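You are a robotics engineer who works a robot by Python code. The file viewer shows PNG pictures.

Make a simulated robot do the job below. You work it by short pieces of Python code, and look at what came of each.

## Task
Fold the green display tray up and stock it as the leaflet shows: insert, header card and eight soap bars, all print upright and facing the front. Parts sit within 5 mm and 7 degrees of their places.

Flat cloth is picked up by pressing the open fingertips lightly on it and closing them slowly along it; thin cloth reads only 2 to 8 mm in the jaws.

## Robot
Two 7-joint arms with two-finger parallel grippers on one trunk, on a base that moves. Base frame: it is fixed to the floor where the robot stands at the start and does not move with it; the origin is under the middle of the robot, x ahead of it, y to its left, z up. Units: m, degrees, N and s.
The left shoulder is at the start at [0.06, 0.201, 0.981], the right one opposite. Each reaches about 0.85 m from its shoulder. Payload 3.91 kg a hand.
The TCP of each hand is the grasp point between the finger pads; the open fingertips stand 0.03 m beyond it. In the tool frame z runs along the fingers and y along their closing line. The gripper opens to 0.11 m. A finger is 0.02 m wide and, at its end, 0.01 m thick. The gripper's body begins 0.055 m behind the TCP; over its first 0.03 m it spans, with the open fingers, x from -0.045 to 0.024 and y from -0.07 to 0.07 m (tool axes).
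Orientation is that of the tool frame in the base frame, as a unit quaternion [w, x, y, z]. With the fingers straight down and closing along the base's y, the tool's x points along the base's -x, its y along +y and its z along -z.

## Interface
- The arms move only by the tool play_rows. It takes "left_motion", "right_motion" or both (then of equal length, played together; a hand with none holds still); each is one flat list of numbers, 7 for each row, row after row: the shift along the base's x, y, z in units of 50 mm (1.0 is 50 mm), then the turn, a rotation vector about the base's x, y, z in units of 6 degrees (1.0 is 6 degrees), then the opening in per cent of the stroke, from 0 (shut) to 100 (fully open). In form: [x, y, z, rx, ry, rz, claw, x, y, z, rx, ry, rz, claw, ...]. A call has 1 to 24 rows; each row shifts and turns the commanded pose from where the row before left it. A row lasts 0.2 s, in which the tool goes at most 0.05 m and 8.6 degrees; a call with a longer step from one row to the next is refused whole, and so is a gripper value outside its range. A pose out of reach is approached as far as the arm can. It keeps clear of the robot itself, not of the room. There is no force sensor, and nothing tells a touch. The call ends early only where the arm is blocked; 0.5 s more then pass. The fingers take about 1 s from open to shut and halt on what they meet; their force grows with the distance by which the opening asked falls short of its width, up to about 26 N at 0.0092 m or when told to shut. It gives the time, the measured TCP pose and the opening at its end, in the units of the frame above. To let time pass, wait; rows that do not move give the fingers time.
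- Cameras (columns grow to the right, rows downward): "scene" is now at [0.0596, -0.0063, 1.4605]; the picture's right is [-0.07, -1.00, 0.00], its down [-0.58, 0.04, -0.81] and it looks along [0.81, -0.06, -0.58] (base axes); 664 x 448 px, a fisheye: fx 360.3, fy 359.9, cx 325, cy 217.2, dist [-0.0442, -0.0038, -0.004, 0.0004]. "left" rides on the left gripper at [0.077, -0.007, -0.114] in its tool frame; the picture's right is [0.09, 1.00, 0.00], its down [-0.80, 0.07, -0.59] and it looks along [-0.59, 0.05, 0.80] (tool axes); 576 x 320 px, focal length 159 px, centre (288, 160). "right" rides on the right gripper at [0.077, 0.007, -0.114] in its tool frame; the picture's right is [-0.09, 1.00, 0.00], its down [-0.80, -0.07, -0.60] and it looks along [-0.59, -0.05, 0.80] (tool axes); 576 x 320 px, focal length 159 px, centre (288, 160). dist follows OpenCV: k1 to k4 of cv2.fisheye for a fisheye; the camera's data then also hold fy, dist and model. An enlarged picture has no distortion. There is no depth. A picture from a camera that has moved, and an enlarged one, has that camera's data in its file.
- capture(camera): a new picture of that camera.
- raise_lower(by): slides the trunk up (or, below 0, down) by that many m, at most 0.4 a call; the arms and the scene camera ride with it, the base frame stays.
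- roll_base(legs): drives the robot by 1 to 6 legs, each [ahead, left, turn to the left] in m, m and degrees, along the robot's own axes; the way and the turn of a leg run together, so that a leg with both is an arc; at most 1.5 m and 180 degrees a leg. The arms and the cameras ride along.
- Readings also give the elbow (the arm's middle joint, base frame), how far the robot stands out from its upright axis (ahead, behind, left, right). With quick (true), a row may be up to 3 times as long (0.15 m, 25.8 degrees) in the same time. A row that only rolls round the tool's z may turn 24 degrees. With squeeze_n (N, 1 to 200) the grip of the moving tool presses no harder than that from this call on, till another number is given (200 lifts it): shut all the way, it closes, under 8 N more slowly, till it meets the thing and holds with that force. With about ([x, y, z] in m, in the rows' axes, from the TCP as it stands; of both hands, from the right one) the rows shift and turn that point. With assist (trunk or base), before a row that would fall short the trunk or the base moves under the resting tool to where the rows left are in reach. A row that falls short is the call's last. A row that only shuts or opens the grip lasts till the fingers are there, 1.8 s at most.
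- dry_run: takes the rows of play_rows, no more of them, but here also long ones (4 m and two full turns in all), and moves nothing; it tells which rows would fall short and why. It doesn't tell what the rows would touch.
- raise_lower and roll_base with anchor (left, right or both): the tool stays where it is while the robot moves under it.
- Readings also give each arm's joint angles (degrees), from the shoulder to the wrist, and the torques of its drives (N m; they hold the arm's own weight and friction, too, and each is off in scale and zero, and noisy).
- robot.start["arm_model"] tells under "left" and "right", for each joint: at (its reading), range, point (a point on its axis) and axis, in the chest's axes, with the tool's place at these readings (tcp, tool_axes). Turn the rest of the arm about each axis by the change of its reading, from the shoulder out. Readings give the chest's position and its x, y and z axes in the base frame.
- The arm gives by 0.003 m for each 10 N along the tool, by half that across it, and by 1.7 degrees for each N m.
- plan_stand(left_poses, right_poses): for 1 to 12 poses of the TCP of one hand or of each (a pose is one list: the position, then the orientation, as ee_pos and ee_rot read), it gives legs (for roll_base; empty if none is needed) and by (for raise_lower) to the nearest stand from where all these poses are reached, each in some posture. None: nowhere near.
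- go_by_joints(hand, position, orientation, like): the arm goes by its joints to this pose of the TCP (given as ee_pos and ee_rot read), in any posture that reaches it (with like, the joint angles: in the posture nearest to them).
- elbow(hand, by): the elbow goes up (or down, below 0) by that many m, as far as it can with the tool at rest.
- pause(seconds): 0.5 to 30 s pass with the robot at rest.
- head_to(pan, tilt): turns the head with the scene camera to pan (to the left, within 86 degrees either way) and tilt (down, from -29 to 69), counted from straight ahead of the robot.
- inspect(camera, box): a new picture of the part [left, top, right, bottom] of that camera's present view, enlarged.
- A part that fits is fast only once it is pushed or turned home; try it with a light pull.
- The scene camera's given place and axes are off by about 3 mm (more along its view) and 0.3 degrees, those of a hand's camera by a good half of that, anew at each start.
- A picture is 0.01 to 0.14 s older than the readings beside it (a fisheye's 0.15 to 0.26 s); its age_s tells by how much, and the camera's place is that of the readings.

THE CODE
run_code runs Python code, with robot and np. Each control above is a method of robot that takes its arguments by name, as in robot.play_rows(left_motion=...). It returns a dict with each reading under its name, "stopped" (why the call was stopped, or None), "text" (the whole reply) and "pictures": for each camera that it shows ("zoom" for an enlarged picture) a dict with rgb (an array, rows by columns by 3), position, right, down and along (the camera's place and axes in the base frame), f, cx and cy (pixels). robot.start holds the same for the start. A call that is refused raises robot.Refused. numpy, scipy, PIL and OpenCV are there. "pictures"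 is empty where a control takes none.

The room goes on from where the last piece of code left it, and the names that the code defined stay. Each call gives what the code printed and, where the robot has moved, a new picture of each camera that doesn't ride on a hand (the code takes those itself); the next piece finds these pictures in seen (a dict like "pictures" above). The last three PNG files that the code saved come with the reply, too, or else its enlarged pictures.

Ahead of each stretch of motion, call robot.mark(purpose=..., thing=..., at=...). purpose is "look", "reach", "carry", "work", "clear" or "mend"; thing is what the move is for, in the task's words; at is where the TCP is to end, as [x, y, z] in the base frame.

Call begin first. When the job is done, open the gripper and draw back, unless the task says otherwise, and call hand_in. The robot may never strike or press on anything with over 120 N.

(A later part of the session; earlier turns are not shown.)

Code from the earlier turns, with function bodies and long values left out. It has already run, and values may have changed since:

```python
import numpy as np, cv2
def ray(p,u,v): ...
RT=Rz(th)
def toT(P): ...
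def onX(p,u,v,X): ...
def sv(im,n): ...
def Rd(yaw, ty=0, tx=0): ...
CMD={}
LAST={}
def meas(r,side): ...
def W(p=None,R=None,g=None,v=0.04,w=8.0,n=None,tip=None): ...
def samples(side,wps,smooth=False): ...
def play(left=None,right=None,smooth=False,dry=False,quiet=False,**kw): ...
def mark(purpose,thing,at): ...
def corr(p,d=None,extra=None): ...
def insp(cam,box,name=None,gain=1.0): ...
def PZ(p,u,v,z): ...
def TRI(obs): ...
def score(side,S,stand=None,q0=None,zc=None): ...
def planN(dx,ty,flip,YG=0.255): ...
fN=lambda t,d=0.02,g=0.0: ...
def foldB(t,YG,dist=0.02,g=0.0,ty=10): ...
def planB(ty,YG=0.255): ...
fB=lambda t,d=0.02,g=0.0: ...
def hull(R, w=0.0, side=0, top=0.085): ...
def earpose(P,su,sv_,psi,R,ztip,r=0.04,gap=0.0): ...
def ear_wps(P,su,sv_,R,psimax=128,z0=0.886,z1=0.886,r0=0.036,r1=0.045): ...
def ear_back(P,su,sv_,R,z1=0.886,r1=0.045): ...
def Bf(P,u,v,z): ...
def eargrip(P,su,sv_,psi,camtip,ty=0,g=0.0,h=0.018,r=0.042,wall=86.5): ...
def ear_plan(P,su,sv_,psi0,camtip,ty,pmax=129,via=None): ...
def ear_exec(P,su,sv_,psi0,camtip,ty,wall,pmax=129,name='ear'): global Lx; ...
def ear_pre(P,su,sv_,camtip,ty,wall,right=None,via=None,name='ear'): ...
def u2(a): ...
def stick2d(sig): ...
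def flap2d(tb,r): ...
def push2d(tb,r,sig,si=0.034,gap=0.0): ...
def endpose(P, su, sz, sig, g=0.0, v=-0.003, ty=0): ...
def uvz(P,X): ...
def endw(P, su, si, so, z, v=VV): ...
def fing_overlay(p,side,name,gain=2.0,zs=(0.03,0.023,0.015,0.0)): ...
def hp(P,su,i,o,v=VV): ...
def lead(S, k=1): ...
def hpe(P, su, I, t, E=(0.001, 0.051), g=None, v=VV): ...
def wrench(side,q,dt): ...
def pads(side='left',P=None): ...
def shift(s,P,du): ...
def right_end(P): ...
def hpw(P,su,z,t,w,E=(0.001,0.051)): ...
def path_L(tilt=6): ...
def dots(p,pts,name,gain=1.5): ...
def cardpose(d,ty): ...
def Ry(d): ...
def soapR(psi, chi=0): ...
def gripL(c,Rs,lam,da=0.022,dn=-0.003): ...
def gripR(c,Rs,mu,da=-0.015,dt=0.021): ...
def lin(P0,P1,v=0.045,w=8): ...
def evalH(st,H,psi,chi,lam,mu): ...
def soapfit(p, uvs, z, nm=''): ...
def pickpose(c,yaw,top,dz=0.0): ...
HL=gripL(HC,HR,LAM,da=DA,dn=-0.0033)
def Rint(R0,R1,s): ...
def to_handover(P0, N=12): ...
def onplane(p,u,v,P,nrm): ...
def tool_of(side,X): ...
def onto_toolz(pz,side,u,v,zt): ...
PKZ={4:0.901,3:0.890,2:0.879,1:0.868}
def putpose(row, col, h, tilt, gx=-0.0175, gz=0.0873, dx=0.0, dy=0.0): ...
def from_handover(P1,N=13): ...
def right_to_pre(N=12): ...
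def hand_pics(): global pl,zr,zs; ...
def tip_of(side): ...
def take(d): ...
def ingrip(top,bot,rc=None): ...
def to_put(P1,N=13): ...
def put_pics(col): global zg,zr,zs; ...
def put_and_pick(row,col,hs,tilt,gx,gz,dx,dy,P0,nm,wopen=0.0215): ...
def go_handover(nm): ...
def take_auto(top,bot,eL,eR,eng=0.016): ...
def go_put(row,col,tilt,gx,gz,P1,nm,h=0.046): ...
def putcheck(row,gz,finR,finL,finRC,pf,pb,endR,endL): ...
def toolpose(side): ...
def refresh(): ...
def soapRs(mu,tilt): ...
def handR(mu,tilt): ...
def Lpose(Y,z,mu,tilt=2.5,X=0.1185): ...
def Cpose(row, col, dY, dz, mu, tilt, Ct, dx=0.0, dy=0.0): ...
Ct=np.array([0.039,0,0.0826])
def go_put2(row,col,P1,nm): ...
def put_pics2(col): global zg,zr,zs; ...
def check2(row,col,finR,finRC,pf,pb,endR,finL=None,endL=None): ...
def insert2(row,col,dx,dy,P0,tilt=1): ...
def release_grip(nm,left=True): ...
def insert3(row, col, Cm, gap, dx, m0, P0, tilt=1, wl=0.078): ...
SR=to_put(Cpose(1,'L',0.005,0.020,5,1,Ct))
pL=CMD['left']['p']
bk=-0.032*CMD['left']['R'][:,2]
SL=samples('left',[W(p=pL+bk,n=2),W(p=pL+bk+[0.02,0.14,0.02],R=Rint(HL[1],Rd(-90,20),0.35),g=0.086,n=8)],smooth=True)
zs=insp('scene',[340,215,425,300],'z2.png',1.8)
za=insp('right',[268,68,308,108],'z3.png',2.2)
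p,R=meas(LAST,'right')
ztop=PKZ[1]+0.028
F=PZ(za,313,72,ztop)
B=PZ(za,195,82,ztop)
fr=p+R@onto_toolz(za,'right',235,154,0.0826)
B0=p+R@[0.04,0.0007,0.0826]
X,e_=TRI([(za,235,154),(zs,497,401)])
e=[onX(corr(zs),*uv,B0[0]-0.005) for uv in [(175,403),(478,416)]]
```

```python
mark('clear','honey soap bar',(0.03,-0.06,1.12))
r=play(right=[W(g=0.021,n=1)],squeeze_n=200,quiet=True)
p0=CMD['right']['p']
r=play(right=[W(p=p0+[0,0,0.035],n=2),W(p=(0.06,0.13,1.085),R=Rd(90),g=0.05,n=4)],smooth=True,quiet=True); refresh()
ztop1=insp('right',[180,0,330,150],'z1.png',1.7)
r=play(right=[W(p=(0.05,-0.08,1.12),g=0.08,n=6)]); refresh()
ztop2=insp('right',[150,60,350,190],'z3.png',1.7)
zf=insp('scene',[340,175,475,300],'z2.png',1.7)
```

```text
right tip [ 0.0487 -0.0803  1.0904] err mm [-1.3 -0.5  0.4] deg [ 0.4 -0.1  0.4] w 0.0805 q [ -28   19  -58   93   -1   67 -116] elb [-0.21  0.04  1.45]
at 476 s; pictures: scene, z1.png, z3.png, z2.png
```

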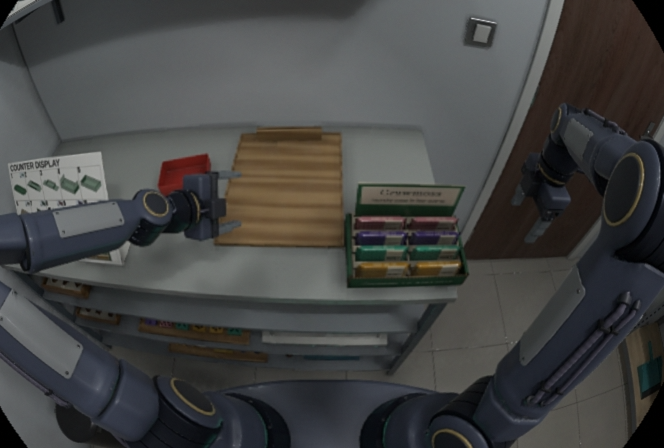

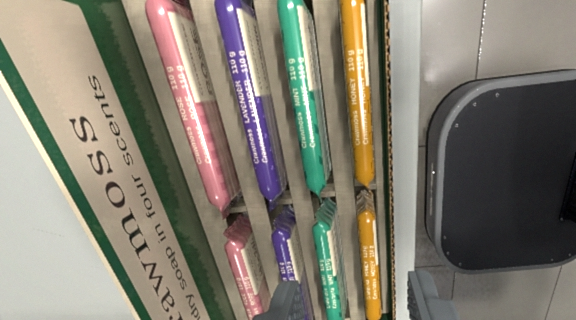

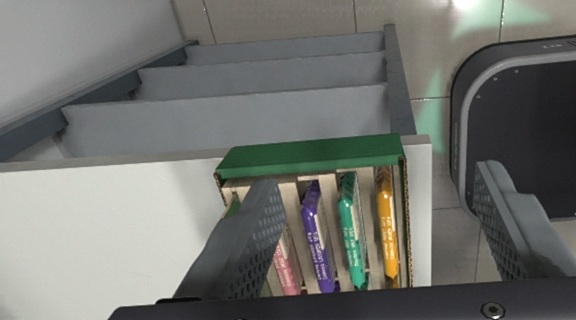

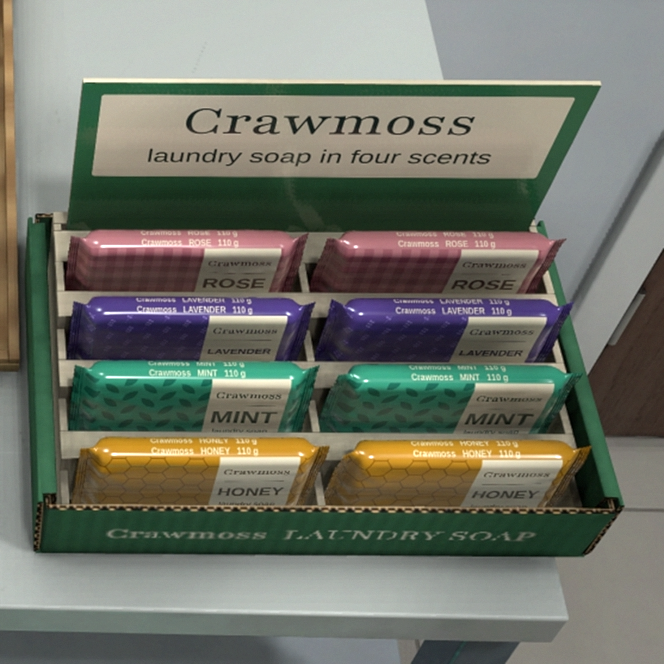

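```python
def line_xz(o1,o2):
    A=[];b=[]
    for p_,u,v in (o1,o2):
        o,d=ray(corr(p_),u,v); o=toT(o); d=d@RT; A.append([d[2],-d[0]]); b.append(d[2]*o[0]-d[0]*o[2])
    return np.linalg.solve(A,b)
obs={(4,'R'):((430,239),(191,130)),(3,'R'):((440,305),(247,120)),(2,'R'):((450,373),(299,90)),(1,'R'):((460,449),(353,80)),(4,'L'):((190,238),(247,290)),(3,'L'):((195,305),(286,270)),(2,'L'):((195,371),(327,270)),(1,'L'):((200,446),(371,260))}
for (row,col),(a_,b_) in obs.items():
    X,z=line_xz((zf,*a_),(ztop1,*b_)); pc={4:0.1535,3:0.1194,2:0.0846,1:0.051}[row]
    print(row,col,'top X %.4f z %.4f'%(X,z),'height over floor %.4f'%(z-PKZ[row]),'top offset mm %.1f'%((X-pc)*1000),'lean ~%.1f'%np.degrees(np.arctan2(X-pc,0.0686)))
zlf=insp('scene',[0,140,140,275],'z1.png',1.5)
sv(cv2.resize(np.clip(ztop1['rgb'][:,120:440]*1.8,0,255).astype(np.uint8),None,fx=2.4,fy=2.4,interpolation=cv2.INTER_CUBIC),'z2.png')
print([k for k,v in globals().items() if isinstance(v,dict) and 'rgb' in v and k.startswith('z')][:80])
```

```text
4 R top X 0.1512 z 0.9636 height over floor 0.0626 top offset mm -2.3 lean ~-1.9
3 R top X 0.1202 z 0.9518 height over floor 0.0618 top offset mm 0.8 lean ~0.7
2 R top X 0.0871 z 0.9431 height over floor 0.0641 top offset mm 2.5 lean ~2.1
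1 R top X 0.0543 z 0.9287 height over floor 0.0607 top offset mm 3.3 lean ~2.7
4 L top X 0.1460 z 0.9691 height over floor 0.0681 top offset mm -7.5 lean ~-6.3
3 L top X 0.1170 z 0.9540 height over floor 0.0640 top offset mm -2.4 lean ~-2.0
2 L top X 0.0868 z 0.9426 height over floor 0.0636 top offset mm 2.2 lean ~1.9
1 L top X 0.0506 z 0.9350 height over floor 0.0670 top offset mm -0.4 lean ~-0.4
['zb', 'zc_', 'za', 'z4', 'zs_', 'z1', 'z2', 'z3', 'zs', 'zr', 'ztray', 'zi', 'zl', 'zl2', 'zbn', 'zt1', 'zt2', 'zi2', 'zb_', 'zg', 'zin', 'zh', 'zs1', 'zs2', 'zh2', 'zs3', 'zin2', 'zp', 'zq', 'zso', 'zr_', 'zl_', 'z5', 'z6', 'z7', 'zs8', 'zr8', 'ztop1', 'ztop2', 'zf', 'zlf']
at 476 s; pictures: z1.png, z2.png
```

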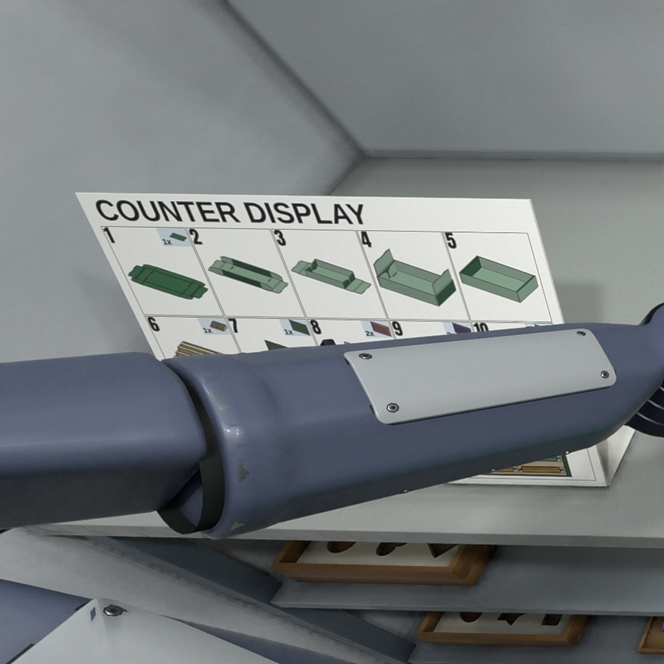

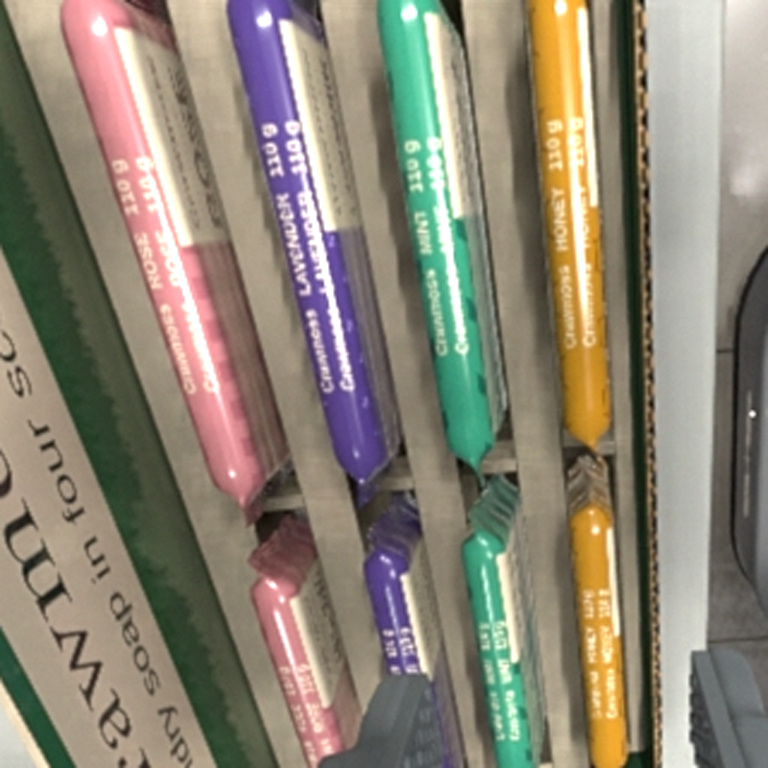

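```python
zA=insp('scene',[350,205,412,245],'z1.png',1.8)
def crop(p,box,name,k=6,gain=1.8):
    x0,y0,x1,y1=box; im=cv2.resize(np.clip(p['rgb'][y0:y1,x0:x1]*gain,0,255).astype(np.uint8),None,fx=k,fy=k,interpolation=cv2.INTER_CUBIC); sv(im,name)
crop(ztop1,(190,180,330,320),'z2.png',5,1.5)
zB=insp('left',[255,150,315,185],'z3.png',2.0)
```

```text
at 476 s; pictures: z1.png, z2.png, z3.png
```

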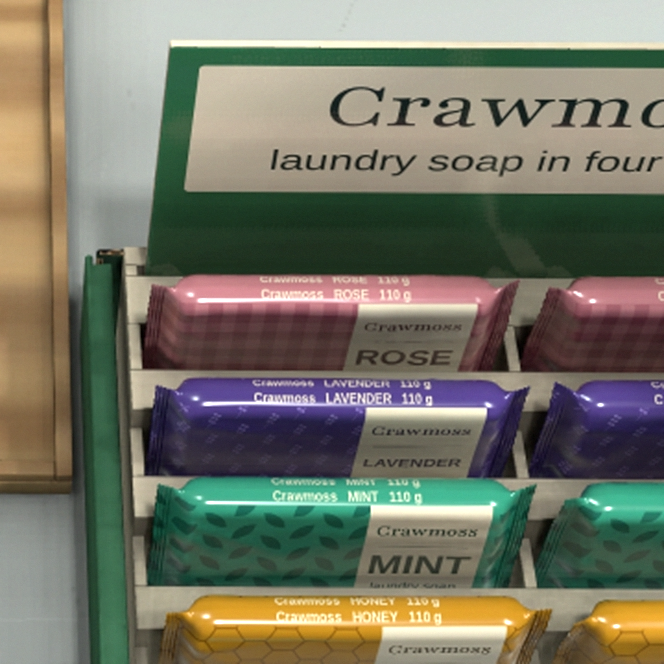

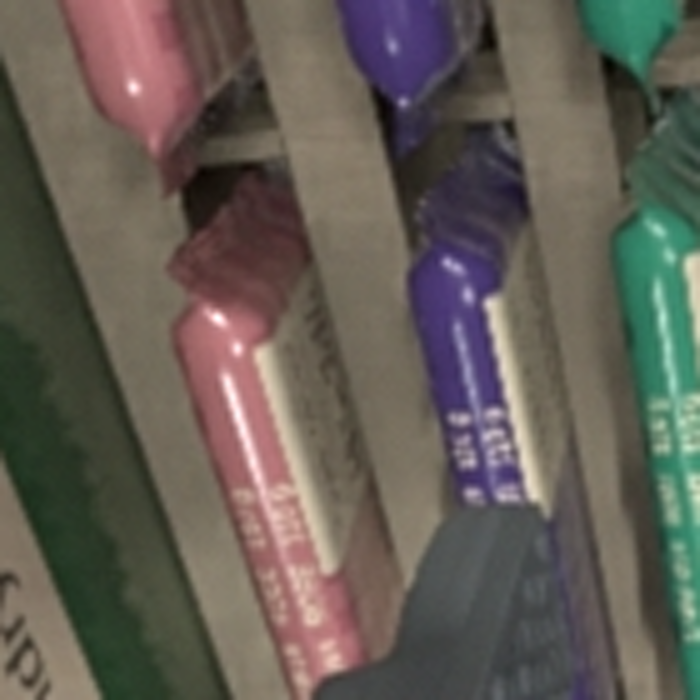

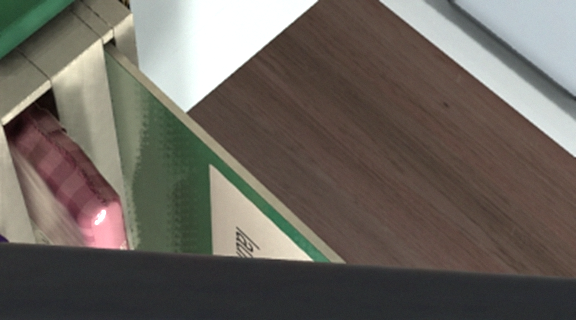

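```python
cc=lambda u,v:(ztop1,190+(u+0.5)/5-0.5,180+(v+0.5)/5-0.5)
for nm,o in dict(roseL_labR=[(zA,475,305),cc(254,347)],roseL_labL=[(zA,359,304),cc(325,576)],lavL_labR=[(zA,486,408),cc(486,298)],div4_front=[(zA,509,371),cc(286,157)],div3_front=[(zA,517,477),cc(513,117)]).items():
    X,e=TRI(o); print(nm,np.round(X,4),np.round(e,4))
for nm,a_,b_ in [('roseR',(zf,459,251),(ztop1,198.3,102)),('lavR',(zf,461,318),(ztop1,257.5,96)),('mintR',(zf,470,385),(ztop1,310,90)),('honeyR',(zf,482,460),(ztop1,366,85))]:
    X,e=TRI([a_,b_]); print(nm,np.round(X,4),np.round(e,4))
print('header top',np.round(PZ(zf,84,80,1.045),4),np.round(PZ(zf,601,83,1.045),4))
print('tray',[np.round(PZ(zf,*uv,0.914)[:2],4) for uv in [(42,508),(618,512),(36,215)]],'insert BL',np.round(PZ(zA,121,248,0.928),4))
```

```text
roseL_labR [0.1433 0.1371 0.9644] [0. 0.]
roseL_labL [0.1425 0.1737 0.9656] [0.0002 0.0002]
lavL_labR [0.1109 0.136  0.9549] [0.0002 0.0002]
div4_front [0.1429 0.1203 0.93  ] [0.0002 0.0002]
div3_front [0.1092 0.1201 0.9191] [0.0003 0.0003]
roseR [0.1411 0.0512 0.9669] [0.0005 0.0005]
lavR [0.1111 0.0517 0.953 ] [0.001 0.001]
mintR [0.0807 0.051  0.9424] [0.0003 0.0003]
honeyR [0.046  0.0507 0.9336] [0.0006 0.0006]
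header top [0.1783 0.2364 1.045 ] [ 0.1796 -0.0003  1.045 ]
tray [array([0.0286, 0.2528]), array([ 0.0302, -0.0152]), array([0.2029, 0.251 ])] insert BL [0.1936 0.2442 0.928 ]
at 476 s; pictures: none, as the robot has not moved
```

Request:
hand_in()

```text
Handed in.
```

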